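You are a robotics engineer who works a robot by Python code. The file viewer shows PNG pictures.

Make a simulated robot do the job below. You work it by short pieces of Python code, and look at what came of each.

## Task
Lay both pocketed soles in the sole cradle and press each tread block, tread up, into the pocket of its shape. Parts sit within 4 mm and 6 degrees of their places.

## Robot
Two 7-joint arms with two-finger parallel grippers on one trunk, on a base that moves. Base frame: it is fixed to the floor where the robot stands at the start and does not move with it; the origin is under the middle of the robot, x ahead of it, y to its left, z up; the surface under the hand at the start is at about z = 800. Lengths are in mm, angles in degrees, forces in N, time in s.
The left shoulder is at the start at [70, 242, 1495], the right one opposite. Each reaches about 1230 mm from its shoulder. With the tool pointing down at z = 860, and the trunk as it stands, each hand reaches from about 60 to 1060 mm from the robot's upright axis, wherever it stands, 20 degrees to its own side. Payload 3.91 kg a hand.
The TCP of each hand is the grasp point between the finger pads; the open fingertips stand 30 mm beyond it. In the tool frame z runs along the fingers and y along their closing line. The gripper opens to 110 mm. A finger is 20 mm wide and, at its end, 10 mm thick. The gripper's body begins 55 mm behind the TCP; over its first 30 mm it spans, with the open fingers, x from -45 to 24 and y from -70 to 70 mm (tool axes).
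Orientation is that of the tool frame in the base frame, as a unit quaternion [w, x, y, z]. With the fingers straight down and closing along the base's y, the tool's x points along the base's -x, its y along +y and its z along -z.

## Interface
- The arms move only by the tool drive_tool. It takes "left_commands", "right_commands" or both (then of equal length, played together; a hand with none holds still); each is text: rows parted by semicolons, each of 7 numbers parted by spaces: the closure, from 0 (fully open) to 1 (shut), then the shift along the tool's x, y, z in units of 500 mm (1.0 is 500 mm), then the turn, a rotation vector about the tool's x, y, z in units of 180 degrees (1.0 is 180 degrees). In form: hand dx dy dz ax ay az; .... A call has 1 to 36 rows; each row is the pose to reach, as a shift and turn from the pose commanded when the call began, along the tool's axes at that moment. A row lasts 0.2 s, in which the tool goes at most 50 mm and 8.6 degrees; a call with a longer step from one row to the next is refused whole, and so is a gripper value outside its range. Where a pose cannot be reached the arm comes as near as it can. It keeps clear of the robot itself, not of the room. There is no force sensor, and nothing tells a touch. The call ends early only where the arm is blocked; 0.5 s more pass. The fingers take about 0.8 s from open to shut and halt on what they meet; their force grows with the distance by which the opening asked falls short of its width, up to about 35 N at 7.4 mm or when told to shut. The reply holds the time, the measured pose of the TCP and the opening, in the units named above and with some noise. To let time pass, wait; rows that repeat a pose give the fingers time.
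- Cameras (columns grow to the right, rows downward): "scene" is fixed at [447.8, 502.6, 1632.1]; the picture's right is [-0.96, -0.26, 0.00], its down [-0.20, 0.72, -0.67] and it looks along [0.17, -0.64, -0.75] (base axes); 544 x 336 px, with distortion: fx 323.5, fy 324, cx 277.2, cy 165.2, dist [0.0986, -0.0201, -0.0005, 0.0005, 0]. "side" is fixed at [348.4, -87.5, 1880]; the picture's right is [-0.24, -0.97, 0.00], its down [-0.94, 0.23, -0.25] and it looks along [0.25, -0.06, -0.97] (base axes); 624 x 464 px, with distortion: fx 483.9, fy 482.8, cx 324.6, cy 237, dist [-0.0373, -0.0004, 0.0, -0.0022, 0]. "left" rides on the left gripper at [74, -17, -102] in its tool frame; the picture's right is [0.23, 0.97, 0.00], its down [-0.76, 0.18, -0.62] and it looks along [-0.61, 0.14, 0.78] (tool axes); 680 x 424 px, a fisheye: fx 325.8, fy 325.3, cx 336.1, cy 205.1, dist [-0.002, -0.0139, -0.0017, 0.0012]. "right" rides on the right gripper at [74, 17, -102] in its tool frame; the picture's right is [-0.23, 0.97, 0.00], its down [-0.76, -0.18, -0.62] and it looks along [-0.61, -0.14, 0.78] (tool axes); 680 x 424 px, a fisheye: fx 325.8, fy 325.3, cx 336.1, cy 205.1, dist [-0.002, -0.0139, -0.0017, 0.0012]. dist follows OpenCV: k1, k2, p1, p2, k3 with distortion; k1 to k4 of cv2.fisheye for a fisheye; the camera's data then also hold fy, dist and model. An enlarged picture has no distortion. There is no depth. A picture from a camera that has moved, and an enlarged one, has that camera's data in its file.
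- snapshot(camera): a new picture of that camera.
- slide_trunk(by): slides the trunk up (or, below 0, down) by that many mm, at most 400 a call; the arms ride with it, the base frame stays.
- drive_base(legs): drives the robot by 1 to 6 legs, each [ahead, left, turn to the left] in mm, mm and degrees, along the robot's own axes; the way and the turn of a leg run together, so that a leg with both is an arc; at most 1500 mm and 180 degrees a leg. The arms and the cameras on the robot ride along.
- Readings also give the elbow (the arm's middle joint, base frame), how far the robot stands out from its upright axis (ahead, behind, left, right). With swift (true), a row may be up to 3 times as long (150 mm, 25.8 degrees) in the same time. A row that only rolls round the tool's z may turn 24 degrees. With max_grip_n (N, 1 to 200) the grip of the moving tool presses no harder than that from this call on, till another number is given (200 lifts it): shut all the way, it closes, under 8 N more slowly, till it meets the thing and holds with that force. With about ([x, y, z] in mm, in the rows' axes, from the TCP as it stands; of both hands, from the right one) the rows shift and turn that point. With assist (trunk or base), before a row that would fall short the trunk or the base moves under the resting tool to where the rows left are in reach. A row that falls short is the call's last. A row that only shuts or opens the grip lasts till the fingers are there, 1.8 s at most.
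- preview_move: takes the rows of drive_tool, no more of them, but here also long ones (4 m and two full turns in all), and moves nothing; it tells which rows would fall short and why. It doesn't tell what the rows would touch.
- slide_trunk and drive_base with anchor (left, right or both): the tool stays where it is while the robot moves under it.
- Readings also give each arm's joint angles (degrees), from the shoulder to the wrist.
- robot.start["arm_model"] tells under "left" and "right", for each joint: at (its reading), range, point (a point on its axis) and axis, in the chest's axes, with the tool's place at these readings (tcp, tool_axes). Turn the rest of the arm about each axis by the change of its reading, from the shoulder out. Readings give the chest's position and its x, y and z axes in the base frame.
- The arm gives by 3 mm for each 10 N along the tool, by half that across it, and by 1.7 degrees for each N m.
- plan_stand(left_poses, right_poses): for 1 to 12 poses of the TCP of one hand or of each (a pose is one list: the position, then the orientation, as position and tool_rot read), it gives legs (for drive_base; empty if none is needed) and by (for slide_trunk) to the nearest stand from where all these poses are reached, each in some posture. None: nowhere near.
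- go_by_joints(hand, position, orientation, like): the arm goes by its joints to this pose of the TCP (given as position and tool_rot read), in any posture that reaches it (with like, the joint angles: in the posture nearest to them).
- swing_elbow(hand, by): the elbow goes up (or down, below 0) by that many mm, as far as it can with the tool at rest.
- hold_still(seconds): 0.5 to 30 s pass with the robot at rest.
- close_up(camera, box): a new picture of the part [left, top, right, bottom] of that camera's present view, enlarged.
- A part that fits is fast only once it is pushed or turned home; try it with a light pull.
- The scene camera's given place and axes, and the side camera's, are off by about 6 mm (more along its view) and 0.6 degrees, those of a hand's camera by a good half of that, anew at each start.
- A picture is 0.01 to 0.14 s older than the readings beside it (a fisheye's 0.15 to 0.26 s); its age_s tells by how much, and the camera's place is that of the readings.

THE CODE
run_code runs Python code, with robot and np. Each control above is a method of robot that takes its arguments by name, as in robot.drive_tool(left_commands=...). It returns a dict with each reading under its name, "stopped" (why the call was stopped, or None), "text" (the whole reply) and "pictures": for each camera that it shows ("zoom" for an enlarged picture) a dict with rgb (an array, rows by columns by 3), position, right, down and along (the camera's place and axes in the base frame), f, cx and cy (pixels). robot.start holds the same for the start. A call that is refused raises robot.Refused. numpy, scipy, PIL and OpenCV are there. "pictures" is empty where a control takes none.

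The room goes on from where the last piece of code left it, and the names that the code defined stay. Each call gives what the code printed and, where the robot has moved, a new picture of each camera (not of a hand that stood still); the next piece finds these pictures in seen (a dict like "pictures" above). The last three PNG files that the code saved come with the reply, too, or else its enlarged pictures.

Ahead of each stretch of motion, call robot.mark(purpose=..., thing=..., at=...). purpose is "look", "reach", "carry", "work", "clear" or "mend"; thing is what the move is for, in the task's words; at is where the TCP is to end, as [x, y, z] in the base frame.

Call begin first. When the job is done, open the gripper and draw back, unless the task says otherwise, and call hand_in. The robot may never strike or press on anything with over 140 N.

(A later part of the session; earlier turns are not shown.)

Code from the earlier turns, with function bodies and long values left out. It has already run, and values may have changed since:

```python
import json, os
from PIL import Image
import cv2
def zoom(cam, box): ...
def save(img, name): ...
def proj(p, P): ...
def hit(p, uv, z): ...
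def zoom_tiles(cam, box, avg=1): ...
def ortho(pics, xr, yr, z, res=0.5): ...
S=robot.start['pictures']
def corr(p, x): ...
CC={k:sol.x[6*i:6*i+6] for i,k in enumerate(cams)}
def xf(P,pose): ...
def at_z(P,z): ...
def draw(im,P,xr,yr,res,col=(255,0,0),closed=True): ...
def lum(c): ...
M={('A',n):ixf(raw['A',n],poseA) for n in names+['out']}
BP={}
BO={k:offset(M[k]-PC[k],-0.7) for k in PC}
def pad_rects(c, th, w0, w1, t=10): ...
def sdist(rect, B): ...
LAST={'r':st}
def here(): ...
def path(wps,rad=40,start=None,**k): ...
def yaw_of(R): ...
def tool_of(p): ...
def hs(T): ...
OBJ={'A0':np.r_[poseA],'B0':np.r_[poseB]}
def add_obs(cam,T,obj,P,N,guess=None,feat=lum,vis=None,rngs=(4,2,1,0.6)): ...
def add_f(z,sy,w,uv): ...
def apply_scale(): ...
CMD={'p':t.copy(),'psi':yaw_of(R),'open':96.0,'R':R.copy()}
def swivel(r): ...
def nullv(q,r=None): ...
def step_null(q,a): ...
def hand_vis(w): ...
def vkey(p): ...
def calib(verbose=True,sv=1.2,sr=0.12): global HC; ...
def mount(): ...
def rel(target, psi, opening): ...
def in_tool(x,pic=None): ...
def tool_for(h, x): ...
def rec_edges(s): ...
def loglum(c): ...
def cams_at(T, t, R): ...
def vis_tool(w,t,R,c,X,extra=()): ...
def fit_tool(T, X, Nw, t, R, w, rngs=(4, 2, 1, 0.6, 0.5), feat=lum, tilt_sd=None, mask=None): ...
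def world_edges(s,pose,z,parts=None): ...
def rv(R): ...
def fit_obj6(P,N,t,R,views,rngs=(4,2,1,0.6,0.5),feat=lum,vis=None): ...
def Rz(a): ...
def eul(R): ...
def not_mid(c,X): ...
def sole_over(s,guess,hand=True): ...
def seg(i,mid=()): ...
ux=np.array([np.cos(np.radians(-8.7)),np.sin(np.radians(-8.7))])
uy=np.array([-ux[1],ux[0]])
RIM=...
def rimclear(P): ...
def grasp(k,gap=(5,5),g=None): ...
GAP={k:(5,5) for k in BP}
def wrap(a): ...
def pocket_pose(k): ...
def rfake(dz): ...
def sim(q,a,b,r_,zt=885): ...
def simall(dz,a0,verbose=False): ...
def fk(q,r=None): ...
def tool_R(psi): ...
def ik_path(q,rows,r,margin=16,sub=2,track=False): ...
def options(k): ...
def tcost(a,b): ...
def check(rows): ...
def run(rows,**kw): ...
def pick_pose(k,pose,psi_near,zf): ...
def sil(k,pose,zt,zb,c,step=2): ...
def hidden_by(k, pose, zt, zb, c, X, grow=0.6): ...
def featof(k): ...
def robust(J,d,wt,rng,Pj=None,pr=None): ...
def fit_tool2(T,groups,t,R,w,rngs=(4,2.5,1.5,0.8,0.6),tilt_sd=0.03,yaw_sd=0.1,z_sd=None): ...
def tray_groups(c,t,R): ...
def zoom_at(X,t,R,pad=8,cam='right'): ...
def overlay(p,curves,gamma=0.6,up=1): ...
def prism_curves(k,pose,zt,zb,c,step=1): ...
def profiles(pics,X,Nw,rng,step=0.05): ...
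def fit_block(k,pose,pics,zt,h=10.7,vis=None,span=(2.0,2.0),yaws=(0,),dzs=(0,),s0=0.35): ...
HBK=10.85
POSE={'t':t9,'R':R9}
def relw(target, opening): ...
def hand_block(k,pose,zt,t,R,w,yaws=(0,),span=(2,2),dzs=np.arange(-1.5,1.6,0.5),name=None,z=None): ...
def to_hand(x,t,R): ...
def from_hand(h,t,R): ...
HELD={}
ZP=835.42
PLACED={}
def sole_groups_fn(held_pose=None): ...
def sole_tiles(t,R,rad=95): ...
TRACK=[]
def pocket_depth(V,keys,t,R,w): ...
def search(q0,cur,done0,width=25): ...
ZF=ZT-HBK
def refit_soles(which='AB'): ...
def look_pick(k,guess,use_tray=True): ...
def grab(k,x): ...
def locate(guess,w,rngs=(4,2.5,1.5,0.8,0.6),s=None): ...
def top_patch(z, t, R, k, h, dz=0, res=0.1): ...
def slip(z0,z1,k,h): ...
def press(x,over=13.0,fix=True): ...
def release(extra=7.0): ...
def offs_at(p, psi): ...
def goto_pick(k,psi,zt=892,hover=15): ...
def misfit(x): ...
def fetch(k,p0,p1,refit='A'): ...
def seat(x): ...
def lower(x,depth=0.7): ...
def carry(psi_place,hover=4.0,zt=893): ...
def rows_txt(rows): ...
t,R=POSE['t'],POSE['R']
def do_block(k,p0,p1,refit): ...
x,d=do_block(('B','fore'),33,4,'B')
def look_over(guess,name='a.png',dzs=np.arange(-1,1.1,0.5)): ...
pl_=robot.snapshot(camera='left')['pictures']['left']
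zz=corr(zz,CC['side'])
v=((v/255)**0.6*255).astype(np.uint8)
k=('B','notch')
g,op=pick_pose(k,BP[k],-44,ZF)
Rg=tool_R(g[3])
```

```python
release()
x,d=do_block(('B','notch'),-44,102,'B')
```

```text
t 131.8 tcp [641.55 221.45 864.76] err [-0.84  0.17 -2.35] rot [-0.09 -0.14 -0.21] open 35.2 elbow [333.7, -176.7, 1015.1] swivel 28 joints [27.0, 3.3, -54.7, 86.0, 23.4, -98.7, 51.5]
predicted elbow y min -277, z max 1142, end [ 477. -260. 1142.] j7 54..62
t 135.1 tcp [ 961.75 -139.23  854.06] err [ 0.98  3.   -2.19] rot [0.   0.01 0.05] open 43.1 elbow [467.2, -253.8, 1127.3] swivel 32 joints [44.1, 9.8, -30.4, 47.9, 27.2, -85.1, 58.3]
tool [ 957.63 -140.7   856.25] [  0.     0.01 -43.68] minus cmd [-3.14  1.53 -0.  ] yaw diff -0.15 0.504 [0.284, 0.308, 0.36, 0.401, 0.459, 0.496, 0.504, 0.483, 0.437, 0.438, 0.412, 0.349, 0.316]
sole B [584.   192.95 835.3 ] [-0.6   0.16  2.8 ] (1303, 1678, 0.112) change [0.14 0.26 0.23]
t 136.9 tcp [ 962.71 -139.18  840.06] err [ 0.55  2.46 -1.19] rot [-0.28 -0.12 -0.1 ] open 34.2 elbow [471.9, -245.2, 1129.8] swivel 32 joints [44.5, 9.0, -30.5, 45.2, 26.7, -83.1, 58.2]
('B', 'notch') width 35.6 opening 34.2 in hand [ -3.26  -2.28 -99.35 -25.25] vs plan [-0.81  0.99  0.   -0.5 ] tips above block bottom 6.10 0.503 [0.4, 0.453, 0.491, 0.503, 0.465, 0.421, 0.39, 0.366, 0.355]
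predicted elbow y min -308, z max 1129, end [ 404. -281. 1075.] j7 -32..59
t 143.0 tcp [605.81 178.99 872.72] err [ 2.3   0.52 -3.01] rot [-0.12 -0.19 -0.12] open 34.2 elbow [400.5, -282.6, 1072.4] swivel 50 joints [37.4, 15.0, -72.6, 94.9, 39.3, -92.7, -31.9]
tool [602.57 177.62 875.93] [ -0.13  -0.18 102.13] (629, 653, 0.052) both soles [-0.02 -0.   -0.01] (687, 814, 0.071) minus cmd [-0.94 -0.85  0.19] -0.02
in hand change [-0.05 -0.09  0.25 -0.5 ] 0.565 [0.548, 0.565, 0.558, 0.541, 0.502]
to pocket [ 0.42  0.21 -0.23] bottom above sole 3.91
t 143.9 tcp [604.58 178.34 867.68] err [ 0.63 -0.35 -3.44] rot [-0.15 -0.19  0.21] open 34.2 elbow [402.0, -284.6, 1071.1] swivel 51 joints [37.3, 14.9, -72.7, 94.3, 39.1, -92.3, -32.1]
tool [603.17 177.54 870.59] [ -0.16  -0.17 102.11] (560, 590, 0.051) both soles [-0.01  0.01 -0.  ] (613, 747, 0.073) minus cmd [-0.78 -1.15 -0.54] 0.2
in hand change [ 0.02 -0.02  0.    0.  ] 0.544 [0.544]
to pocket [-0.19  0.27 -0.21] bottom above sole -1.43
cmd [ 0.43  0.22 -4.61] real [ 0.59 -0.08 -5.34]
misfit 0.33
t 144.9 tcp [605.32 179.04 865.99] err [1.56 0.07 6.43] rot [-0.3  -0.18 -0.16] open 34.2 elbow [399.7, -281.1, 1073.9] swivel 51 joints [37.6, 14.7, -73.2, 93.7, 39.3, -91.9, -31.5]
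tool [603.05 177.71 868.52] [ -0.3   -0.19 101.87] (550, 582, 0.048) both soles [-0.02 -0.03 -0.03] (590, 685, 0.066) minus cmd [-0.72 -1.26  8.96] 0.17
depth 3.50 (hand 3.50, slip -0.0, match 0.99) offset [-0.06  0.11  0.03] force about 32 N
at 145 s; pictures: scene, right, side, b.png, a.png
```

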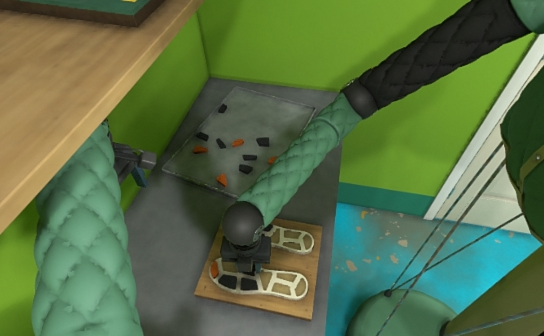

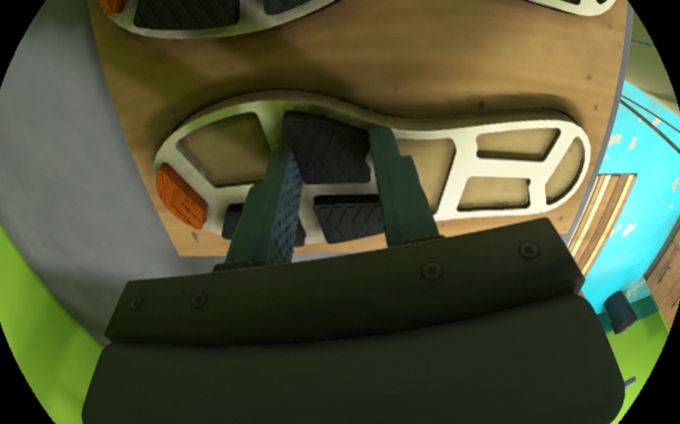

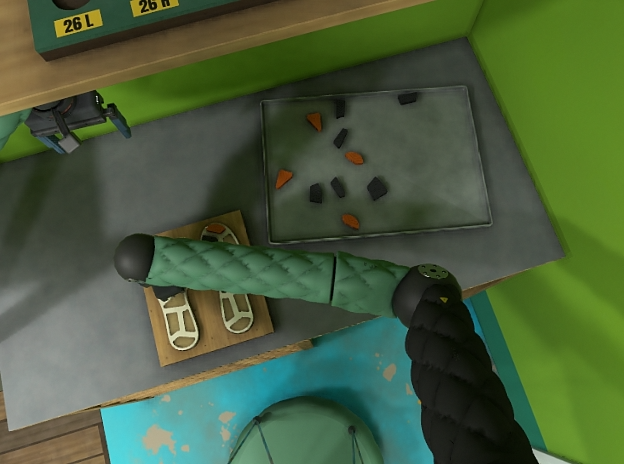

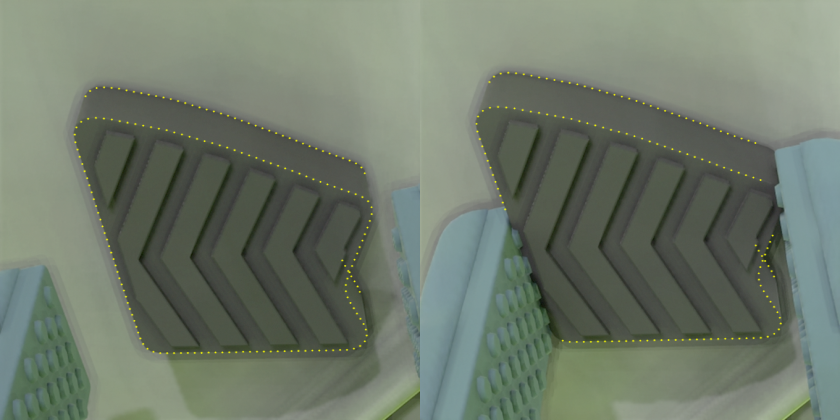

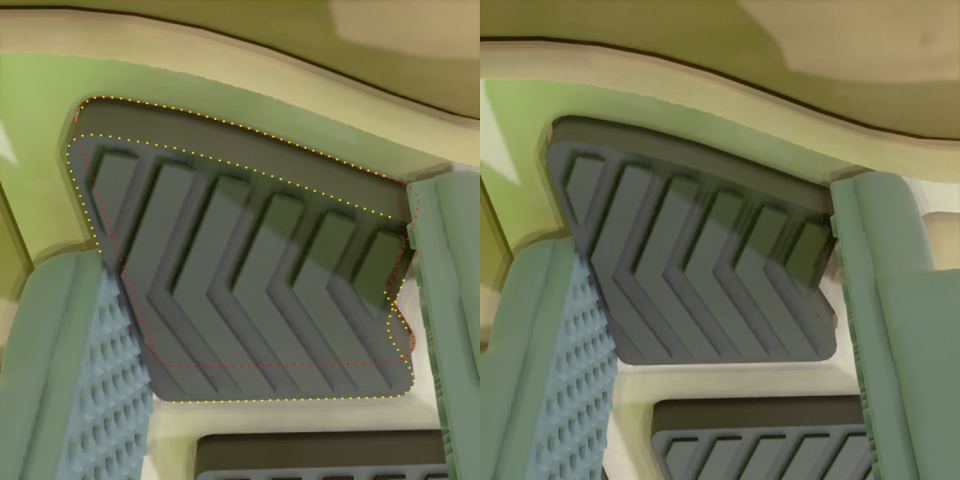

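```python
def finger_clear(k,h,opening):
    pp=pocket_pose(k); g=tool_for(h,np.r_[pp,ZP]); rc=pad_rects(g[:2],g[3]+90,-opening/2,opening/2)
    return {m[0]+m[1]:round(min(sdist(r_,xf(BO[m],PLACED[m])) for r_ in rc),1) for m in PLACED if np.linalg.norm(PLACED[m][:2]-pp[:2])<70}
def fetch(k,p0,p1,refit='A',hover=4.0):
    x=goto_pick(k,p0); ia=np.array(Image.open('a.png')); refit_soles(refit)
    e=POSE['t']-CMD['p']-offs_at(CMD['p'],CMD['psi'])[:3]
    assert abs(e[2])<1.6 and np.linalg.norm(e[:2])<3.5 and abs(x[2]-BP[k][2])<2.6,('check the fit',e)
    grab(k,x); ib=np.array(Image.open('a.png'))
    save(np.hstack([cv2.resize(ia,(420,420),interpolation=cv2.INTER_AREA),cv2.resize(ib,(420,420),interpolation=cv2.INTER_AREA)]),'b.png')
    tip=-30-HELD['h'][3]+HBK
    assert 4.4<tip<7.2 and abs(HELD['w']-grasp(k,(0,0))[2]+1.2)<1.5,('check the grip',tip)
    print('finger clearance',finger_clear(k,HELD['h'],HELD['w']))
    return carry(p1,hover)
release()
k=('B','big'); x=fetch(k,10,6,'B',5.5)
```

```text
t 145.9 tcp [603.69 179.42 866.1 ] err [-0.07  0.45 -2.36] rot [-0.37 -0.13 -0.05] open 42.5 elbow [404.4, -279.4, 1076.3] swivel 51 joints [37.6, 14.9, -73.3, 94.0, 39.3, -92.1, -31.3]
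predicted elbow y min -523, z max 1119, end [ 251. -520. 1114.] j7 -31..19
t 150.1 tcp [ 705.39 -306.61  854.37] err [ 1.88  0.86 -1.42] rot [-0.21  0.01 -0.18] open 47.5 elbow [246.2, -521.4, 1110.6] swivel 60 joints [21.5, 42.0, -38.2, 92.5, 45.4, -85.9, 19.2]
tool [ 702.96 -307.19  857.75] [-0.21  0.01 10.13] minus cmd [-0.54  0.28  1.95] yaw diff 0.10 0.568 [0.333, 0.452, 0.537, 0.568, 0.557, 0.515, 0.458, 0.442, 0.427, 0.412, 0.384, 0.33, 0.267]
sole B [583.99 193.31 835.25] [-0.77  0.2   2.62] (1177, 1496, 0.108) change [-0.01  0.36 -0.18]
t 151.7 tcp [ 704.97 -305.91  837.3 ] err [ 1.22  0.67 -2.  ] rot [ 0.03 -0.02 -0.09] open 37.0 elbow [249.3, -521.0, 1106.4] swivel 60 joints [21.2, 41.4, -38.6, 90.9, 44.9, -84.4, 18.0]
('B', 'big') width 38.1 opening 37.0 in hand [  5.18   0.25  -4.14 -24.25] vs plan [-0.76 -0.43 -1.05  0.5 ] tips above block bottom 5.10 0.569 [0.369, 0.404, 0.409, 0.474, 0.538, 0.569, 0.556, 0.508, 0.42]
finger clearance {'Btoe': 19.1, 'Bfore': 2.3, 'Bnotch': 17.0}
predicted elbow y min -526, z max 1115, end [ 371. -240. 1043.] j7 18..53
t 156.9 tcp [650.62 177.89 873.42] err [-0.12  1.4  -3.1 ] rot [-0.12 -0.18 -0.14] open 37.0 elbow [337.5, -220.6, 1020.2] swivel 32 joints [27.6, 7.7, -54.4, 89.6, 26.3, -99.2, 47.9]
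tool [650.25 177.49 876.41] [-0.11 -0.18  6.74] (143, 143, 0.044) both soles [ 0.13  0.1  -0.38] (346, 417, 0.068) minus cmd [-0.49  1.01 -0.11] -0.02
in hand change [ 0.17 -0.03  0.15  0.  ] 0.503 [0.407, 0.475, 0.503, 0.503, 0.456]
to pocket [-0.7  -1.1  -0.13] bottom above sole 5.89
at 157 s; pictures: scene, right, side, b.png, a.png
```

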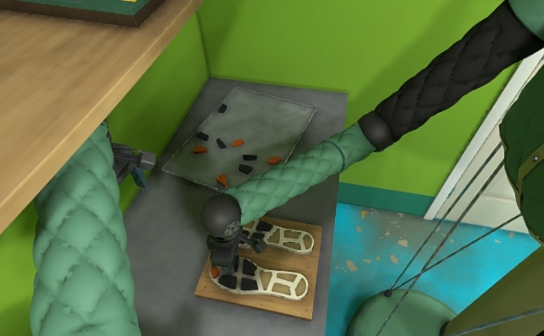

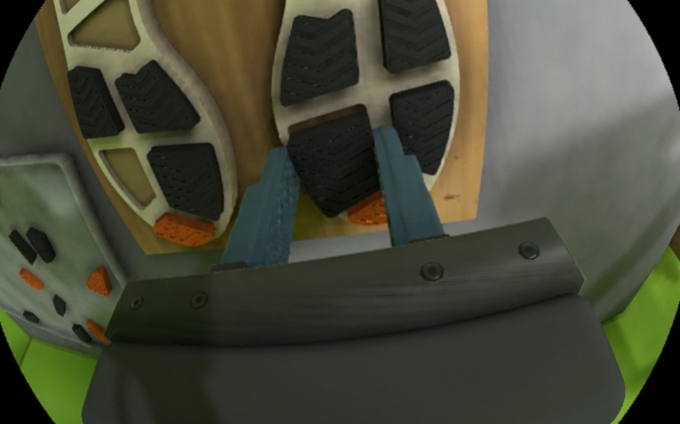

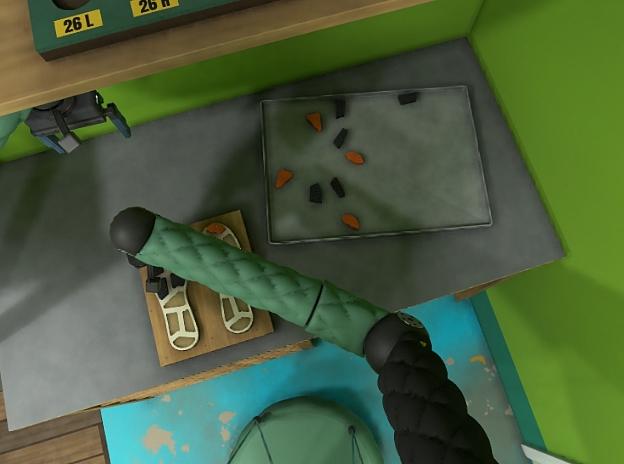

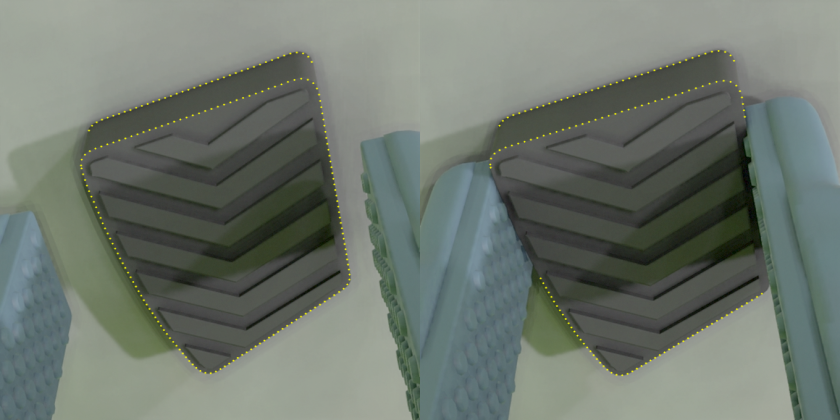

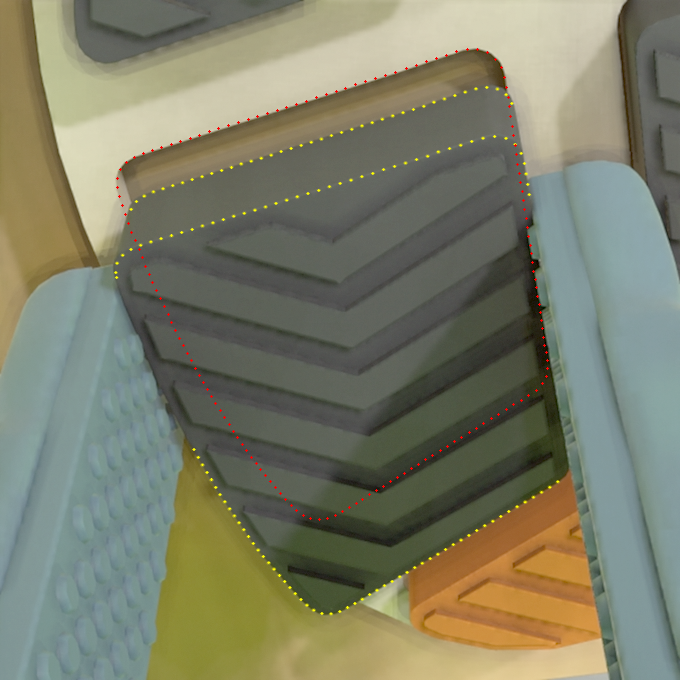

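```python
x,d=seat(x)
if d is None and x[3]-HBK-ZP>0.6: x,d=seat(x)
```

```text
t 157.8 tcp [650.88 176.58 868.37] err [ 0.84  1.08 -1.39] rot [-0.2  -0.21  0.  ] open 37.0 elbow [338.8, -220.7, 1019.2] swivel 32 joints [27.5, 7.7, -54.5, 89.1, 26.2, -98.6, 47.7]
tool [649.5  175.16 870.38] [-0.19 -0.2   6.76] (118, 118, 0.044) both soles [ 0.04  0.13 -0.52] (306, 373, 0.085) minus cmd [-0.54 -0.34  0.62] 0.12
in hand change [-0.16 -0.02  0.    0.  ] 0.484 [0.484]
to pocket [ 0.17  1.14 -0.1 ] bottom above sole -0.66
cmd [-0.7  -0.99 -6.76] real [-0.71 -2.2  -6.55]
misfit 1.17
NOT PRESSED
at 158 s; pictures: scene, right, side, a.png
```

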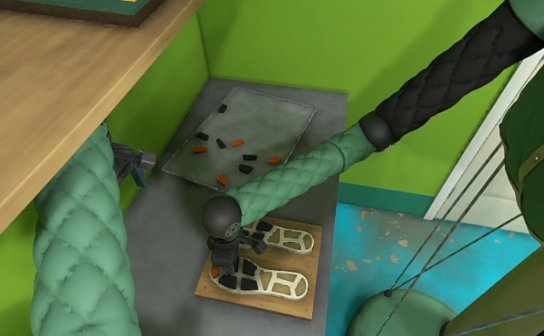

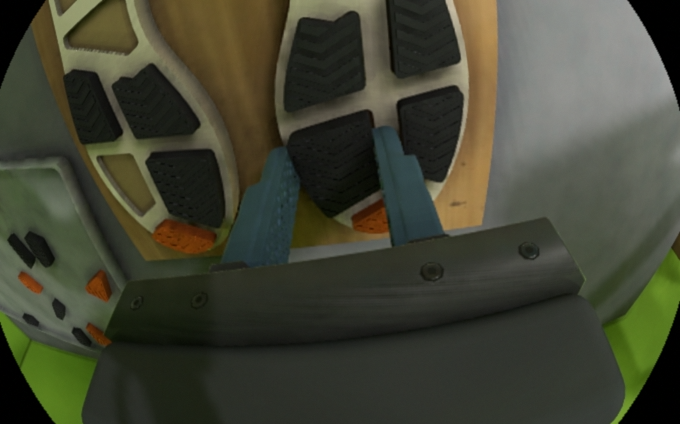

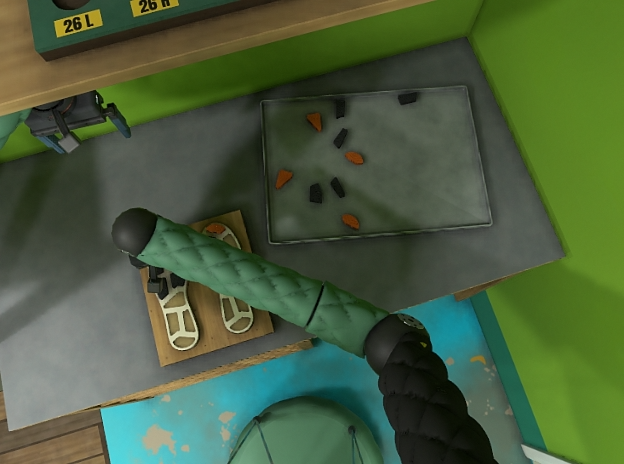

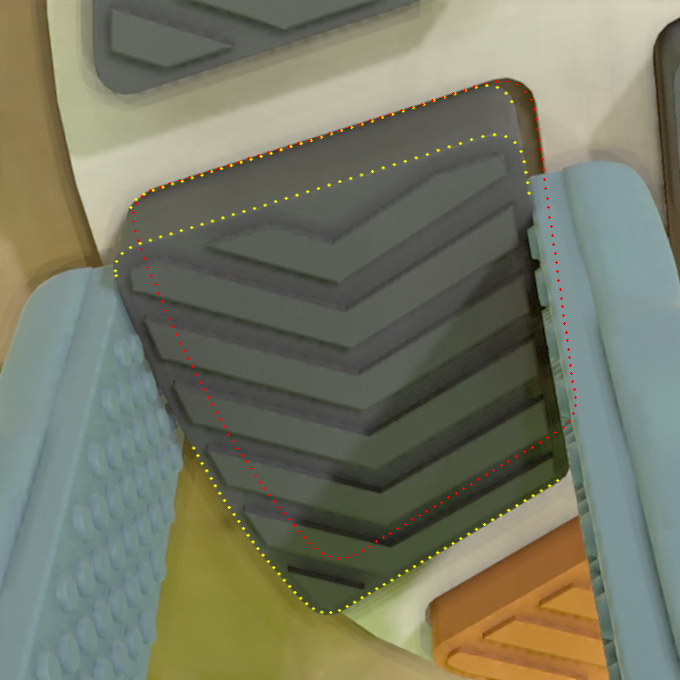

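```python
def locate(guess,w,rngs=(4,2.5,1.5,0.8,0.6),s=None):
    R=tool_of(LAST['pic'])[1]; T=sole_tiles(guess,R); gf=sole_groups_fn()
    t,R1,q=fit_tool2(T,gf,guess,R,w,rngs=rngs,tilt_sd=0.05,yaw_sd=0.15)
    s=s or HELD['k'][0]; i='AB'.index(s)
    t2,R2_,q2=fit_tool2(T,lambda c,t_,R_:[gf(c,t_,R_)[i]],t,R1,w,rngs=(1.0,0.6,0.5),tilt_sd=0.05,yaw_sd=0.3)
    print('tool',t2.round(2),rv(R2_),q2,'both soles',(t-t2).round(2),q,'minus cmd',(t2-CMD['p']).round(2),round(wrap(yaw_of(R2_)-CMD['psi']),2))
    if q2[0]>80: t,R1=t2,R2_
    POSE.update(t=t,R=R1,T=T); TRACK.append((CMD['p'].copy(),CMD['psi'],t.copy(),rv(R1),np.array(LAST['r']['right_joint angles'])))
    return t,R1
def nudge(x):
    k=HELD['k']; d=pocket_pose(k)[:2]-x[:2]; h=here(); a=h+[d[0],d[1],0.4,0,0]; b=h+[d[0],d[1],-0.8,0,0]
    run([a,b,b]); x=look_over(POSE['t']+[d[0],d[1],-0.8]); print('misfit %.2f'%misfit(x)); return x
x=nudge(x)
if misfit(x)<0.6:
    os.rename('a.png','b.png'); d=press(x)
```

```text
t 158.6 tcp [651.03 177.74 866.4 ] err [ 0.83  1.1  -2.56] rot [-0.09 -0.24 -0.1 ] open 37.0 elbow [337.5, -220.8, 1017.8] swivel 32 joints [27.4, 7.6, -54.6, 88.9, 26.1, -98.4, 47.7]
tool [649.7  175.83 869.37] [-0.09 -0.24  6.7 ] (110, 111, 0.036) both soles [ 0.27  0.06 -0.16] (317, 363, 0.078) minus cmd [-0.5  -0.81  0.41] 0.06
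in hand change [ 0.12  0.07 -0.15  0.  ] 0.462 [0.462]
to pocket [-0.26  0.48  0.06] bottom above sole -1.15
misfit 0.56
t 159.7 tcp [651.46 177.85 865.03] err [1.51 0.74 7.92] rot [-0.06 -0.19 -0.03] open 37.0 elbow [342.3, -220.8, 1021.3] swivel 33 joints [27.8, 7.6, -55.1, 88.2, 26.6, -97.8, 47.9]
tool [649.85 176.39 866.84] [-0.06 -0.2   6.73] (109, 110, 0.034) both soles [ 0.14  0.12 -0.4 ] (293, 358, 0.081) minus cmd [-0.1  -0.72  9.73] 0.03
depth 3.68 (hand 3.68, slip -0.0, match 0.98) offset [-0.4  -0.08  0.03] force about 31 N
at 160 s; pictures: scene, right, side, b.png, a.png
```

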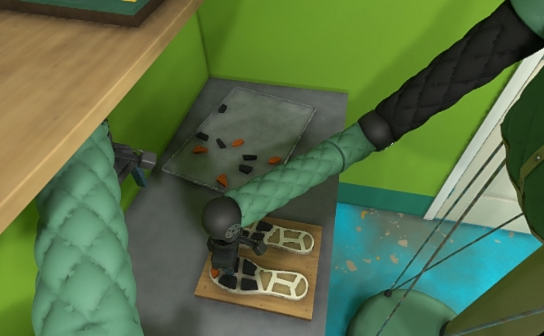

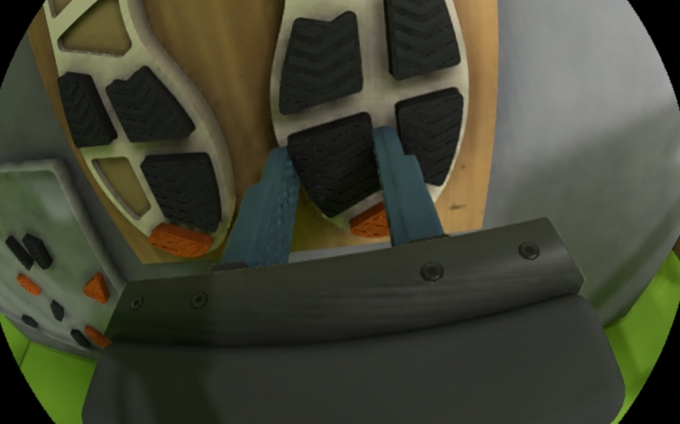

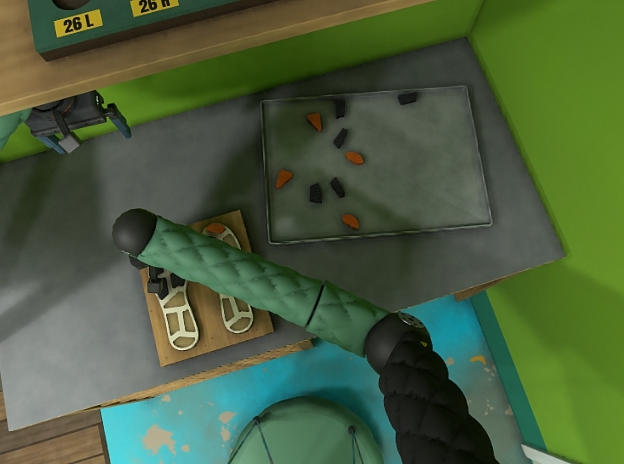

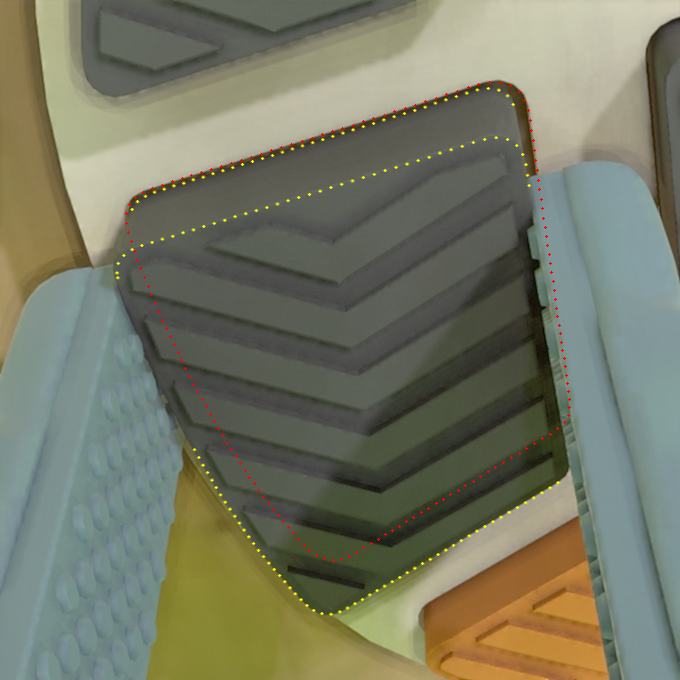

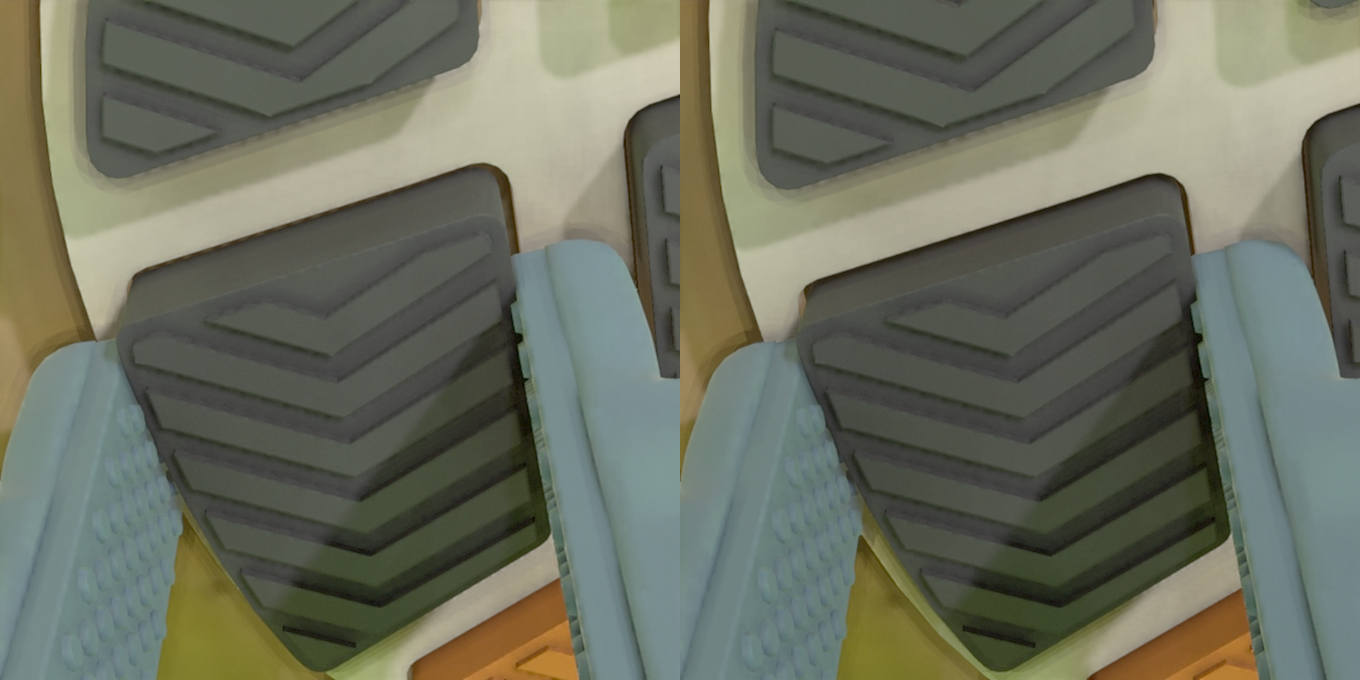

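```python
def release_tight(shift):
    k=HELD['k']; h=here(); u=h+[shift[0],shift[1],HELD['defl']-0.6,0,0]; o=u.copy(); o[4]=HELD['w']+3.5
    robot.mark(purpose='clear',thing='tread block',at=[h[0],h[1],u[2]])
    run([u,o]); PLACED[k]=pocket_pose(k); HELD.clear()
    w=LAST['r']['right_opening']; t,R=locate(POSE['t'],w,s=k[0]); rc=pad_rects(t[:2],yaw_of(R)+90,-w/2,w/2)
    print({m[0]+m[1]:[round(sdist(r_,xf(BO[m],PLACED[m])),1) for r_ in rc] for m in PLACED if np.linalg.norm(PLACED[m][:2]-t[:2])<55})
    z=zoom('right',[250,80,430,230]); save((z['rgb']/255)**0.55*255,'a.png')
release_tight((0,-0.6))
```

```text
t 160.8 tcp [650.27 177.75 864.17] err [ 0.32  1.24 -1.66] rot [-0.08 -0.15 -0.09] open 40.5 elbow [338.6, -222.6, 1020.8] swivel 33 joints [27.7, 7.8, -55.1, 88.7, 26.5, -98.1, 48.0]
tool [650.05 174.9  866.89] [-0.07 -0.15  6.63] (111, 111, 0.035) both soles [-0.18  0.05 -0.32] (303, 352, 0.076) minus cmd [ 0.1  -1.61  1.06] -0.07
{'Btoe': [38.7, 18.9], 'Bfore': [52.6, 2.1], 'Bnotch': [18.1, 19.9], 'Bbig': [2.7, -0.3]}
at 161 s; pictures: scene, right, side, a.png
```

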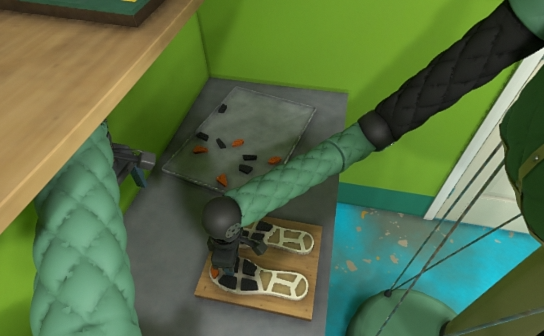

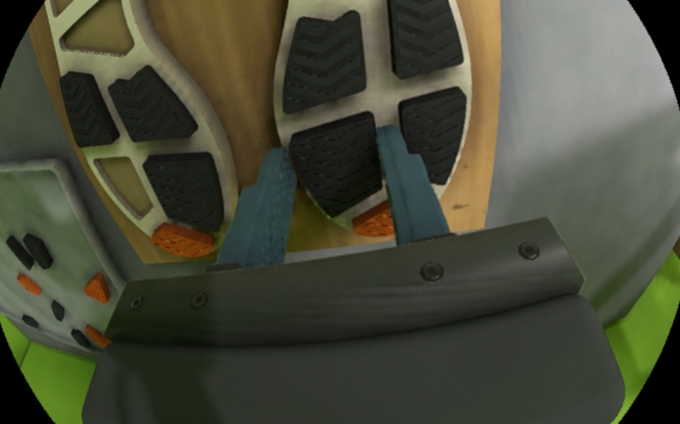

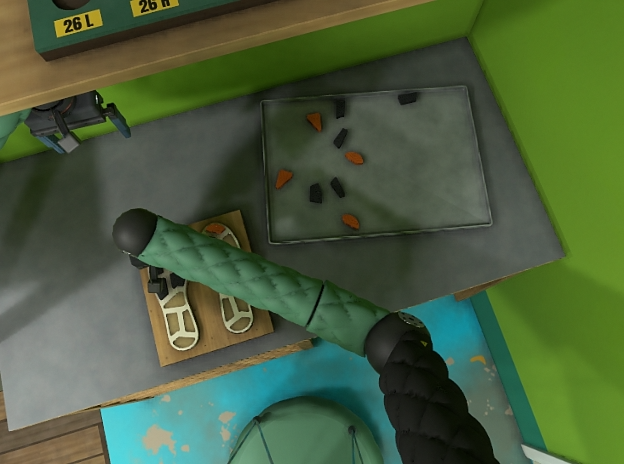

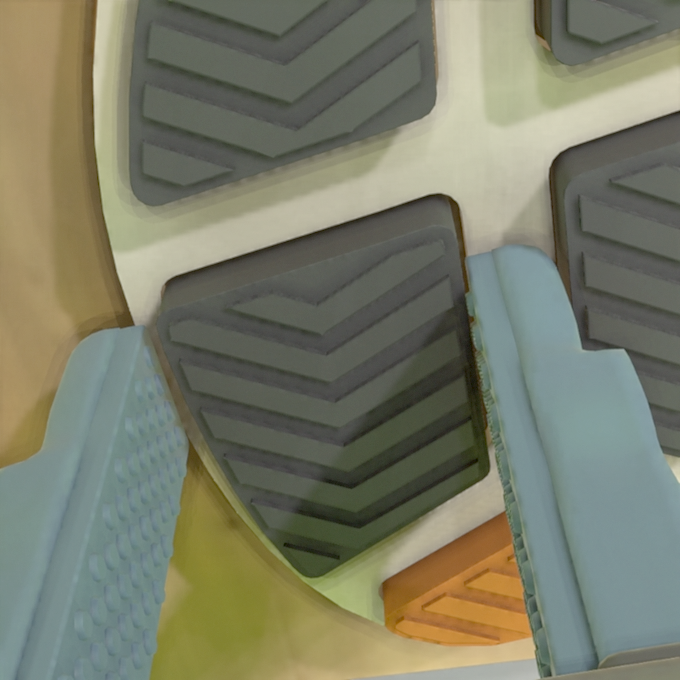

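```python
PLAN=search(LAST['r']['right_joint angles'],np.r_[CMD['p'],CMD['psi']],set(PLACED),60)
PREROWS=[]
def goto_pick(k,psi,zt=892,hover=15):
    g,op=pick_pose(k,BP[k],psi,ZF); g[2]+=hover; w=np.r_[g-offs_at(g,g[3]),op]; pre=list(PREROWS); PREROWS.clear(); h=pre[-1] if pre else here()
    robot.mark(purpose='reach',thing='tread block',at=[w[0],w[1],w[2]-hover])
    for ease,ww in ((2.0,8.0),(1.5,8.5)):
        rows=np.vstack(pre+[path([[h[0],h[1],zt+4,h[3],h[4]],[w[0],w[1],zt-10,w[3],op],w],rad=[16,18],start=h,ease=ease,w=ww)])
        if len(rows)<=36: break
    if len(rows)>36: check(rows); run(rows[:-4]); rows=rows[-4:]
    run(rows)
    return look_pick(k,g[:3])
h=here(); PREROWS+= [h+[0,0.9,1,0,0],h+[0,0.9,6,0,0]]
k,p0,p1,_=PLAN[0]; print(k,p0,p1)
```

```text
cost 7.9 [(('A', 'thin'), 15, 183, -493), (('A', 'rect'), 5, -77, -522), (('A', 'fore'), -114, -97, -433), (('B', 'heel'), -144, 73, -422), (('A', 'heel'), 49, -66, -578), (('B', 'thin'), -42, 4, -476), (('B', 'rect'), -17, 0, -448), (('B', 'tri'), 89, 3, -446), (('A', 'tri'), 56, 184, -453)]
('A', 'thin') 15 183
at 161 s; pictures: none, as the robot has not moved
```

```python
def seat_all(x):
    x,d=seat(x)
    if d is None and x[3]-HBK-ZP>0.6: x,d=seat(x)
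    if d is None and misfit(x)<1.6 and x[3]-HBK-ZP<=0.6:
        x=nudge(x)
        if misfit(x)<0.6: d=press(x)
    return x,d
def do_block(k,p0,p1,refit,hover=4.0):
    x=fetch(k,p0,p1,refit,hover); ch=to_hand(x,POSE['t'],POSE['R'])-HELD['h']
    assert np.abs(ch[:2]).max()<0.7 and abs(ch[2])<1.2 and abs(ch[3])<1.1,('moved in hand',ch)
    return seat_all(x)
x,d=do_block(k,p0,p1,'AB')
```

```text
predicted elbow y min -485, z max 1116, end [ 308. -482. 1114.] j7 21..50
t 164.9 tcp [ 736.24 -216.08  855.16] err [ 1.22  0.69 -0.34] rot [-0.05  0.09 -0.14] open 28.7 elbow [297.1, -471.1, 1092.7] swivel 55 joints [26.6, 35.3, -43.1, 89.9, 42.8, -88.2, 18.7]
tool [ 734.63 -216.96  855.75] [-0.05  0.09 15.  ] minus cmd [-0.39 -0.18  0.25] yaw diff 0.00 0.561 [0.35, 0.369, 0.376, 0.419, 0.462, 0.519, 0.555, 0.561, 0.554, 0.523, 0.483, 0.475, 0.469]
sole A [591.55  71.71 835.44] [0.17 0.06 3.88] (1218, 1454, 0.11) change [0.14 0.32 0.06]
sole B [583.75 193.72 835.25] [-0.64  0.15  2.85] (1050, 1333, 0.106) change [-0.24  0.41  0.23]
t 166.4 tcp [ 734.71 -215.23  838.55] err [ 0.13  0.89 -2.45] rot [ 0.07 -0.29 -0.32] open 17.2 elbow [293.7, -466.3, 1086.7] swivel 55 joints [26.1, 34.9, -43.3, 88.7, 42.2, -86.5, 18.3]
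('A', 'thin') width 19.0 opening 17.2 in hand [  -0.64   -0.05 -179.66  -24.25] vs plan [-0.68  0.06 -0.85  0.5 ] tips above block bottom 5.10 0.572 [0.361, 0.438, 0.462, 0.518, 0.569, 0.572, 0.558, 0.5, 0.453]
finger clearance {}
predicted elbow y min -487, z max 1141, end [ 414. -401. 1134.] j7 -101..19
t 173.4 tcp [514.4   85.27 871.31] err [ 3.03  0.48 -3.47] rot [-0.14  0.13 -0.28] open 17.2 elbow [411.4, -401.1, 1133.0] swivel 67 joints [44.0, 28.4, -87.9, 110.1, 44.6, -85.5, -100.6]
tool [512.02  85.04 874.24] [  -0.13    0.13 -176.66] (358, 358, 0.054) both soles [-0.06 -0.08 -0.22] (900, 911, 0.076) minus cmd [ 0.66  0.25 -0.53] -0.2
in hand change [ 0.18  0.07  0.15 -0.5 ] 0.544 [0.529, 0.544, 0.536, 0.504, 0.464]
to pocket [-0.04 -0.41  0.05] bottom above sole 3.22
t 174.3 tcp [514.2   86.21 868.8 ] err [ 2.87  1.51 -1.55] rot [-0.1   0.12 -0.23] open 17.2 elbow [414.9, -401.2, 1134.0] swivel 67 joints [43.8, 28.3, -88.0, 109.7, 44.4, -85.2, -100.7]
tool [511.5   83.27 871.08] [  -0.1     0.12 -176.65] (344, 345, 0.052) both soles [-0.06 -0.09 -0.28] (883, 895, 0.076) minus cmd [ 0.17 -1.42  0.73] -0.25
in hand change [-0.02 -0.05 -0.15  0.  ] 0.507 [0.507]
to pocket [0.46 1.31 0.2 ] bottom above sole 0.06
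cmd [-0.04 -0.09 -4.43] real [-0.52 -1.77 -3.16]
misfit 1.34
NOT PRESSED
t 175.0 tcp [514.7   87.4  867.17] err [ 2.91  1.4  -2.38] rot [-0.1   0.17 -0.23] open 17.2 elbow [412.1, -401.4, 1131.0] swivel 67 joints [43.8, 28.1, -88.0, 109.5, 44.4, -85.1, -100.8]
tool [511.89  84.61 869.82] [  -0.11    0.17 -176.42] (350, 350, 0.054) both soles [0.01 0.05 0.03] (898, 902, 0.074) minus cmd [ 0.09 -1.39  0.27] -0.01
in hand change [ 0.01 -0.05 -0.15  0.  ] 0.497 [0.497]
to pocket [ 0.11 -0.04 -0.04] bottom above sole -1.20
misfit 0.12
t 176.0 tcp [514.6   88.37 865.41] err [2.7  2.4  7.67] rot [-0.17  0.45 -0.19] open 17.6 elbow [412.2, -399.3, 1130.2] swivel 67 joints [43.7, 27.9, -88.0, 108.9, 44.7, -85.0, -101.1]
tool [512.45  84.62 867.54] [  -0.18    0.43 -176.38] (337, 347, 0.076) both soles [0.05 0.1  0.3 ] (780, 898, 0.091) minus cmd [ 0.55 -1.34  9.79] 0.06
depth 3.28 (hand 3.48, slip 0.2, match 0.95) offset [-0.45 -0.05 -0.08] force about 32 N
at 176 s; pictures: scene, right, side, b.png, a.png
```

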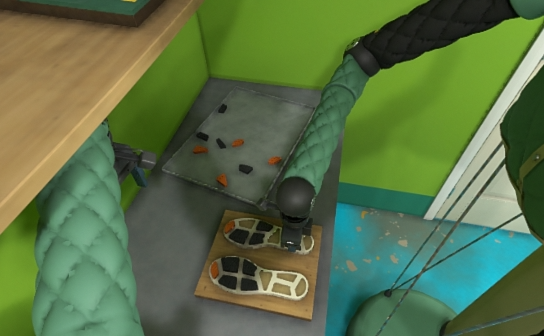

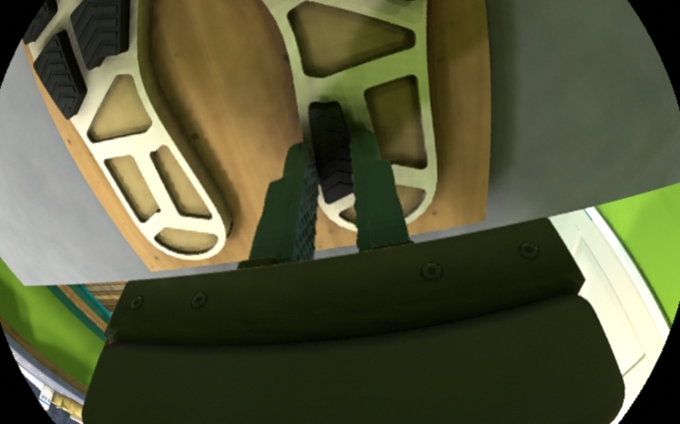

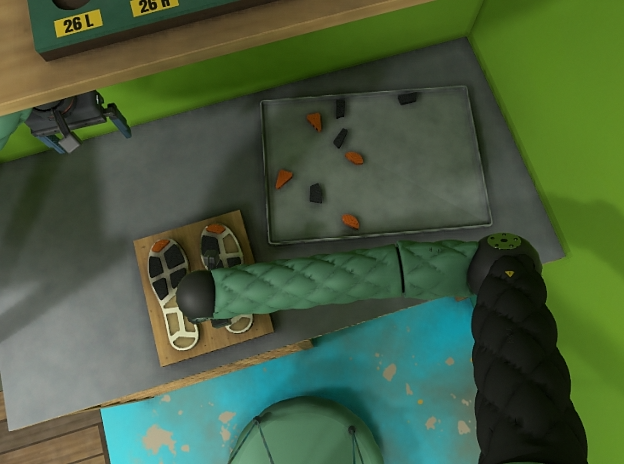

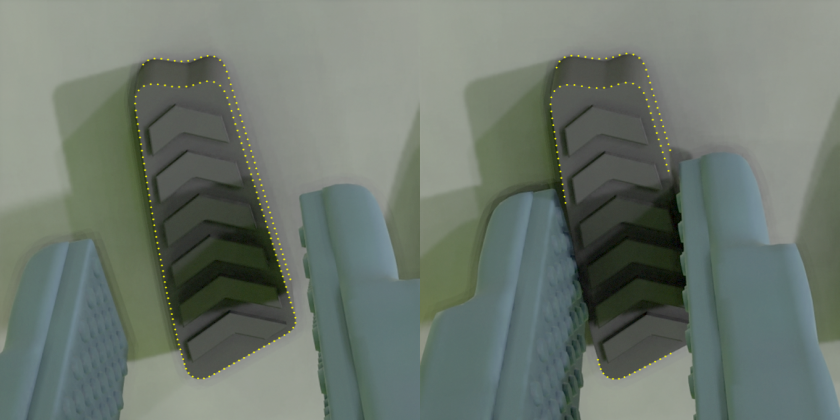

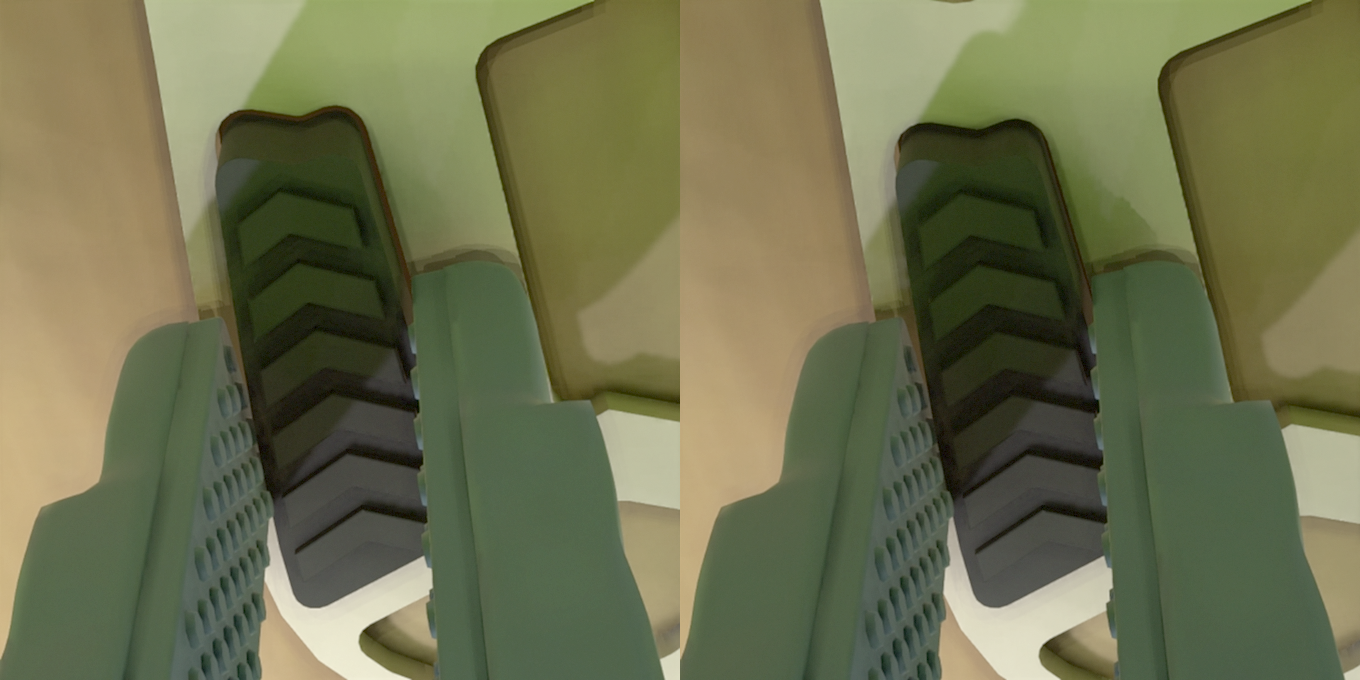

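```python
def lower(x,depth=0.7):
    k=HELD['k']; pp=pocket_pose(k); hh=to_hand(x,POSE['t'],POSE['R']); HELD['h']=hh
    g=tool_for(hh,np.r_[pp,ZP-depth+HBK]); w=relw(g,0); h=here(); gap=x[3]-HBK-ZP; e=POSE['t']-CMD['p']
    if not HELD.get('lowered'):
        w[1]+=np.clip(0.75+0.65*e[1],0,1.5); w[2]-=0.6*np.clip(0.1-e[2],0,2); w[0]+=0.15
    HELD['lowered']=True
    a=w.copy(); a[2]=h[2]-max(gap-1.0,0)*0.6; b=w.copy(); b[2]=0.5*(a[2]+w[2])
    t0,c0=POSE['t'].copy(),CMD['p'].copy()
    run([a,b,w,w])
    x=look_over(g[:3]); print('cmd',(CMD['p']-c0).round(2),'real',(POSE['t']-t0).round(2)); return x
def show_site(k,x,zp=814.5):
    Th=zoom_tiles('right',[220,20,470,260]); V=cams_at(Th,POSE['t'],POSE['R'])
    xr,yr=(x[0]-40,x[0]+40),(x[1]-55,x[1]+55); v=((ortho(V,xr,yr,zp,0.1)/255)**0.6*255).astype(np.uint8)
    draw(v,xf(BO[k],x[:3]),xr,yr,0.1)
    for r_ in grasp(k,GAP[k])[4]: draw(v,xf(r_,x[:3]),xr,yr,0.1,(0,255,255)); print('rim',round(rimclear(xf(r_,x[:3])),1))
    draw(v,np.array([RIM[a]*ux+RIM[b]*uy for a,b in (('back','left'),('back','right'),('front','right'),('front','left'))]),xr,yr,0.1,(255,255,0))
    save(v,'b.png')
release()
k=('A','rect'); x=goto_pick(k,5); refit_soles('A'); show_site(k,x)
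```

```text
t 176.9 tcp [515.05  87.03 863.94] err [ 3.14  1.07 -2.73] rot [ 0.03 -0.03 -0.11] open 25.4 elbow [414.0, -398.6, 1129.1] swivel 67 joints [43.8, 28.1, -88.1, 109.2, 44.3, -84.8, -101.0]
predicted elbow y min -513, z max 1188, end [ 434. -438. 1186.] j7 -101..-2
t 183.4 tcp [ 921.02 -448.59  853.53] err [ 0.27  1.35 -1.84] rot [-0.24 -0.4   0.01] open 53.7 elbow [424.3, -447.7, 1182.6] swivel 60 joints [45.8, 32.7, -44.0, 47.5, 51.6, -77.1, -1.5]
tool [ 919.19 -447.64  855.75] [-0.24 -0.4   5.4 ] minus cmd [-1.55  2.3   0.38] yaw diff 0.15 0.513 [0.318, 0.336, 0.343, 0.377, 0.442, 0.487, 0.508, 0.513, 0.499, 0.491, 0.487, 0.468, 0.418]
sole A [591.17  71.78 835.42] [0.2  0.19 3.68] (1025, 1281, 0.113) change [-0.39  0.07 -0.2 ]
rim 2.1
rim 17.9
at 183 s; pictures: scene, right, side, a.png, b.png
```

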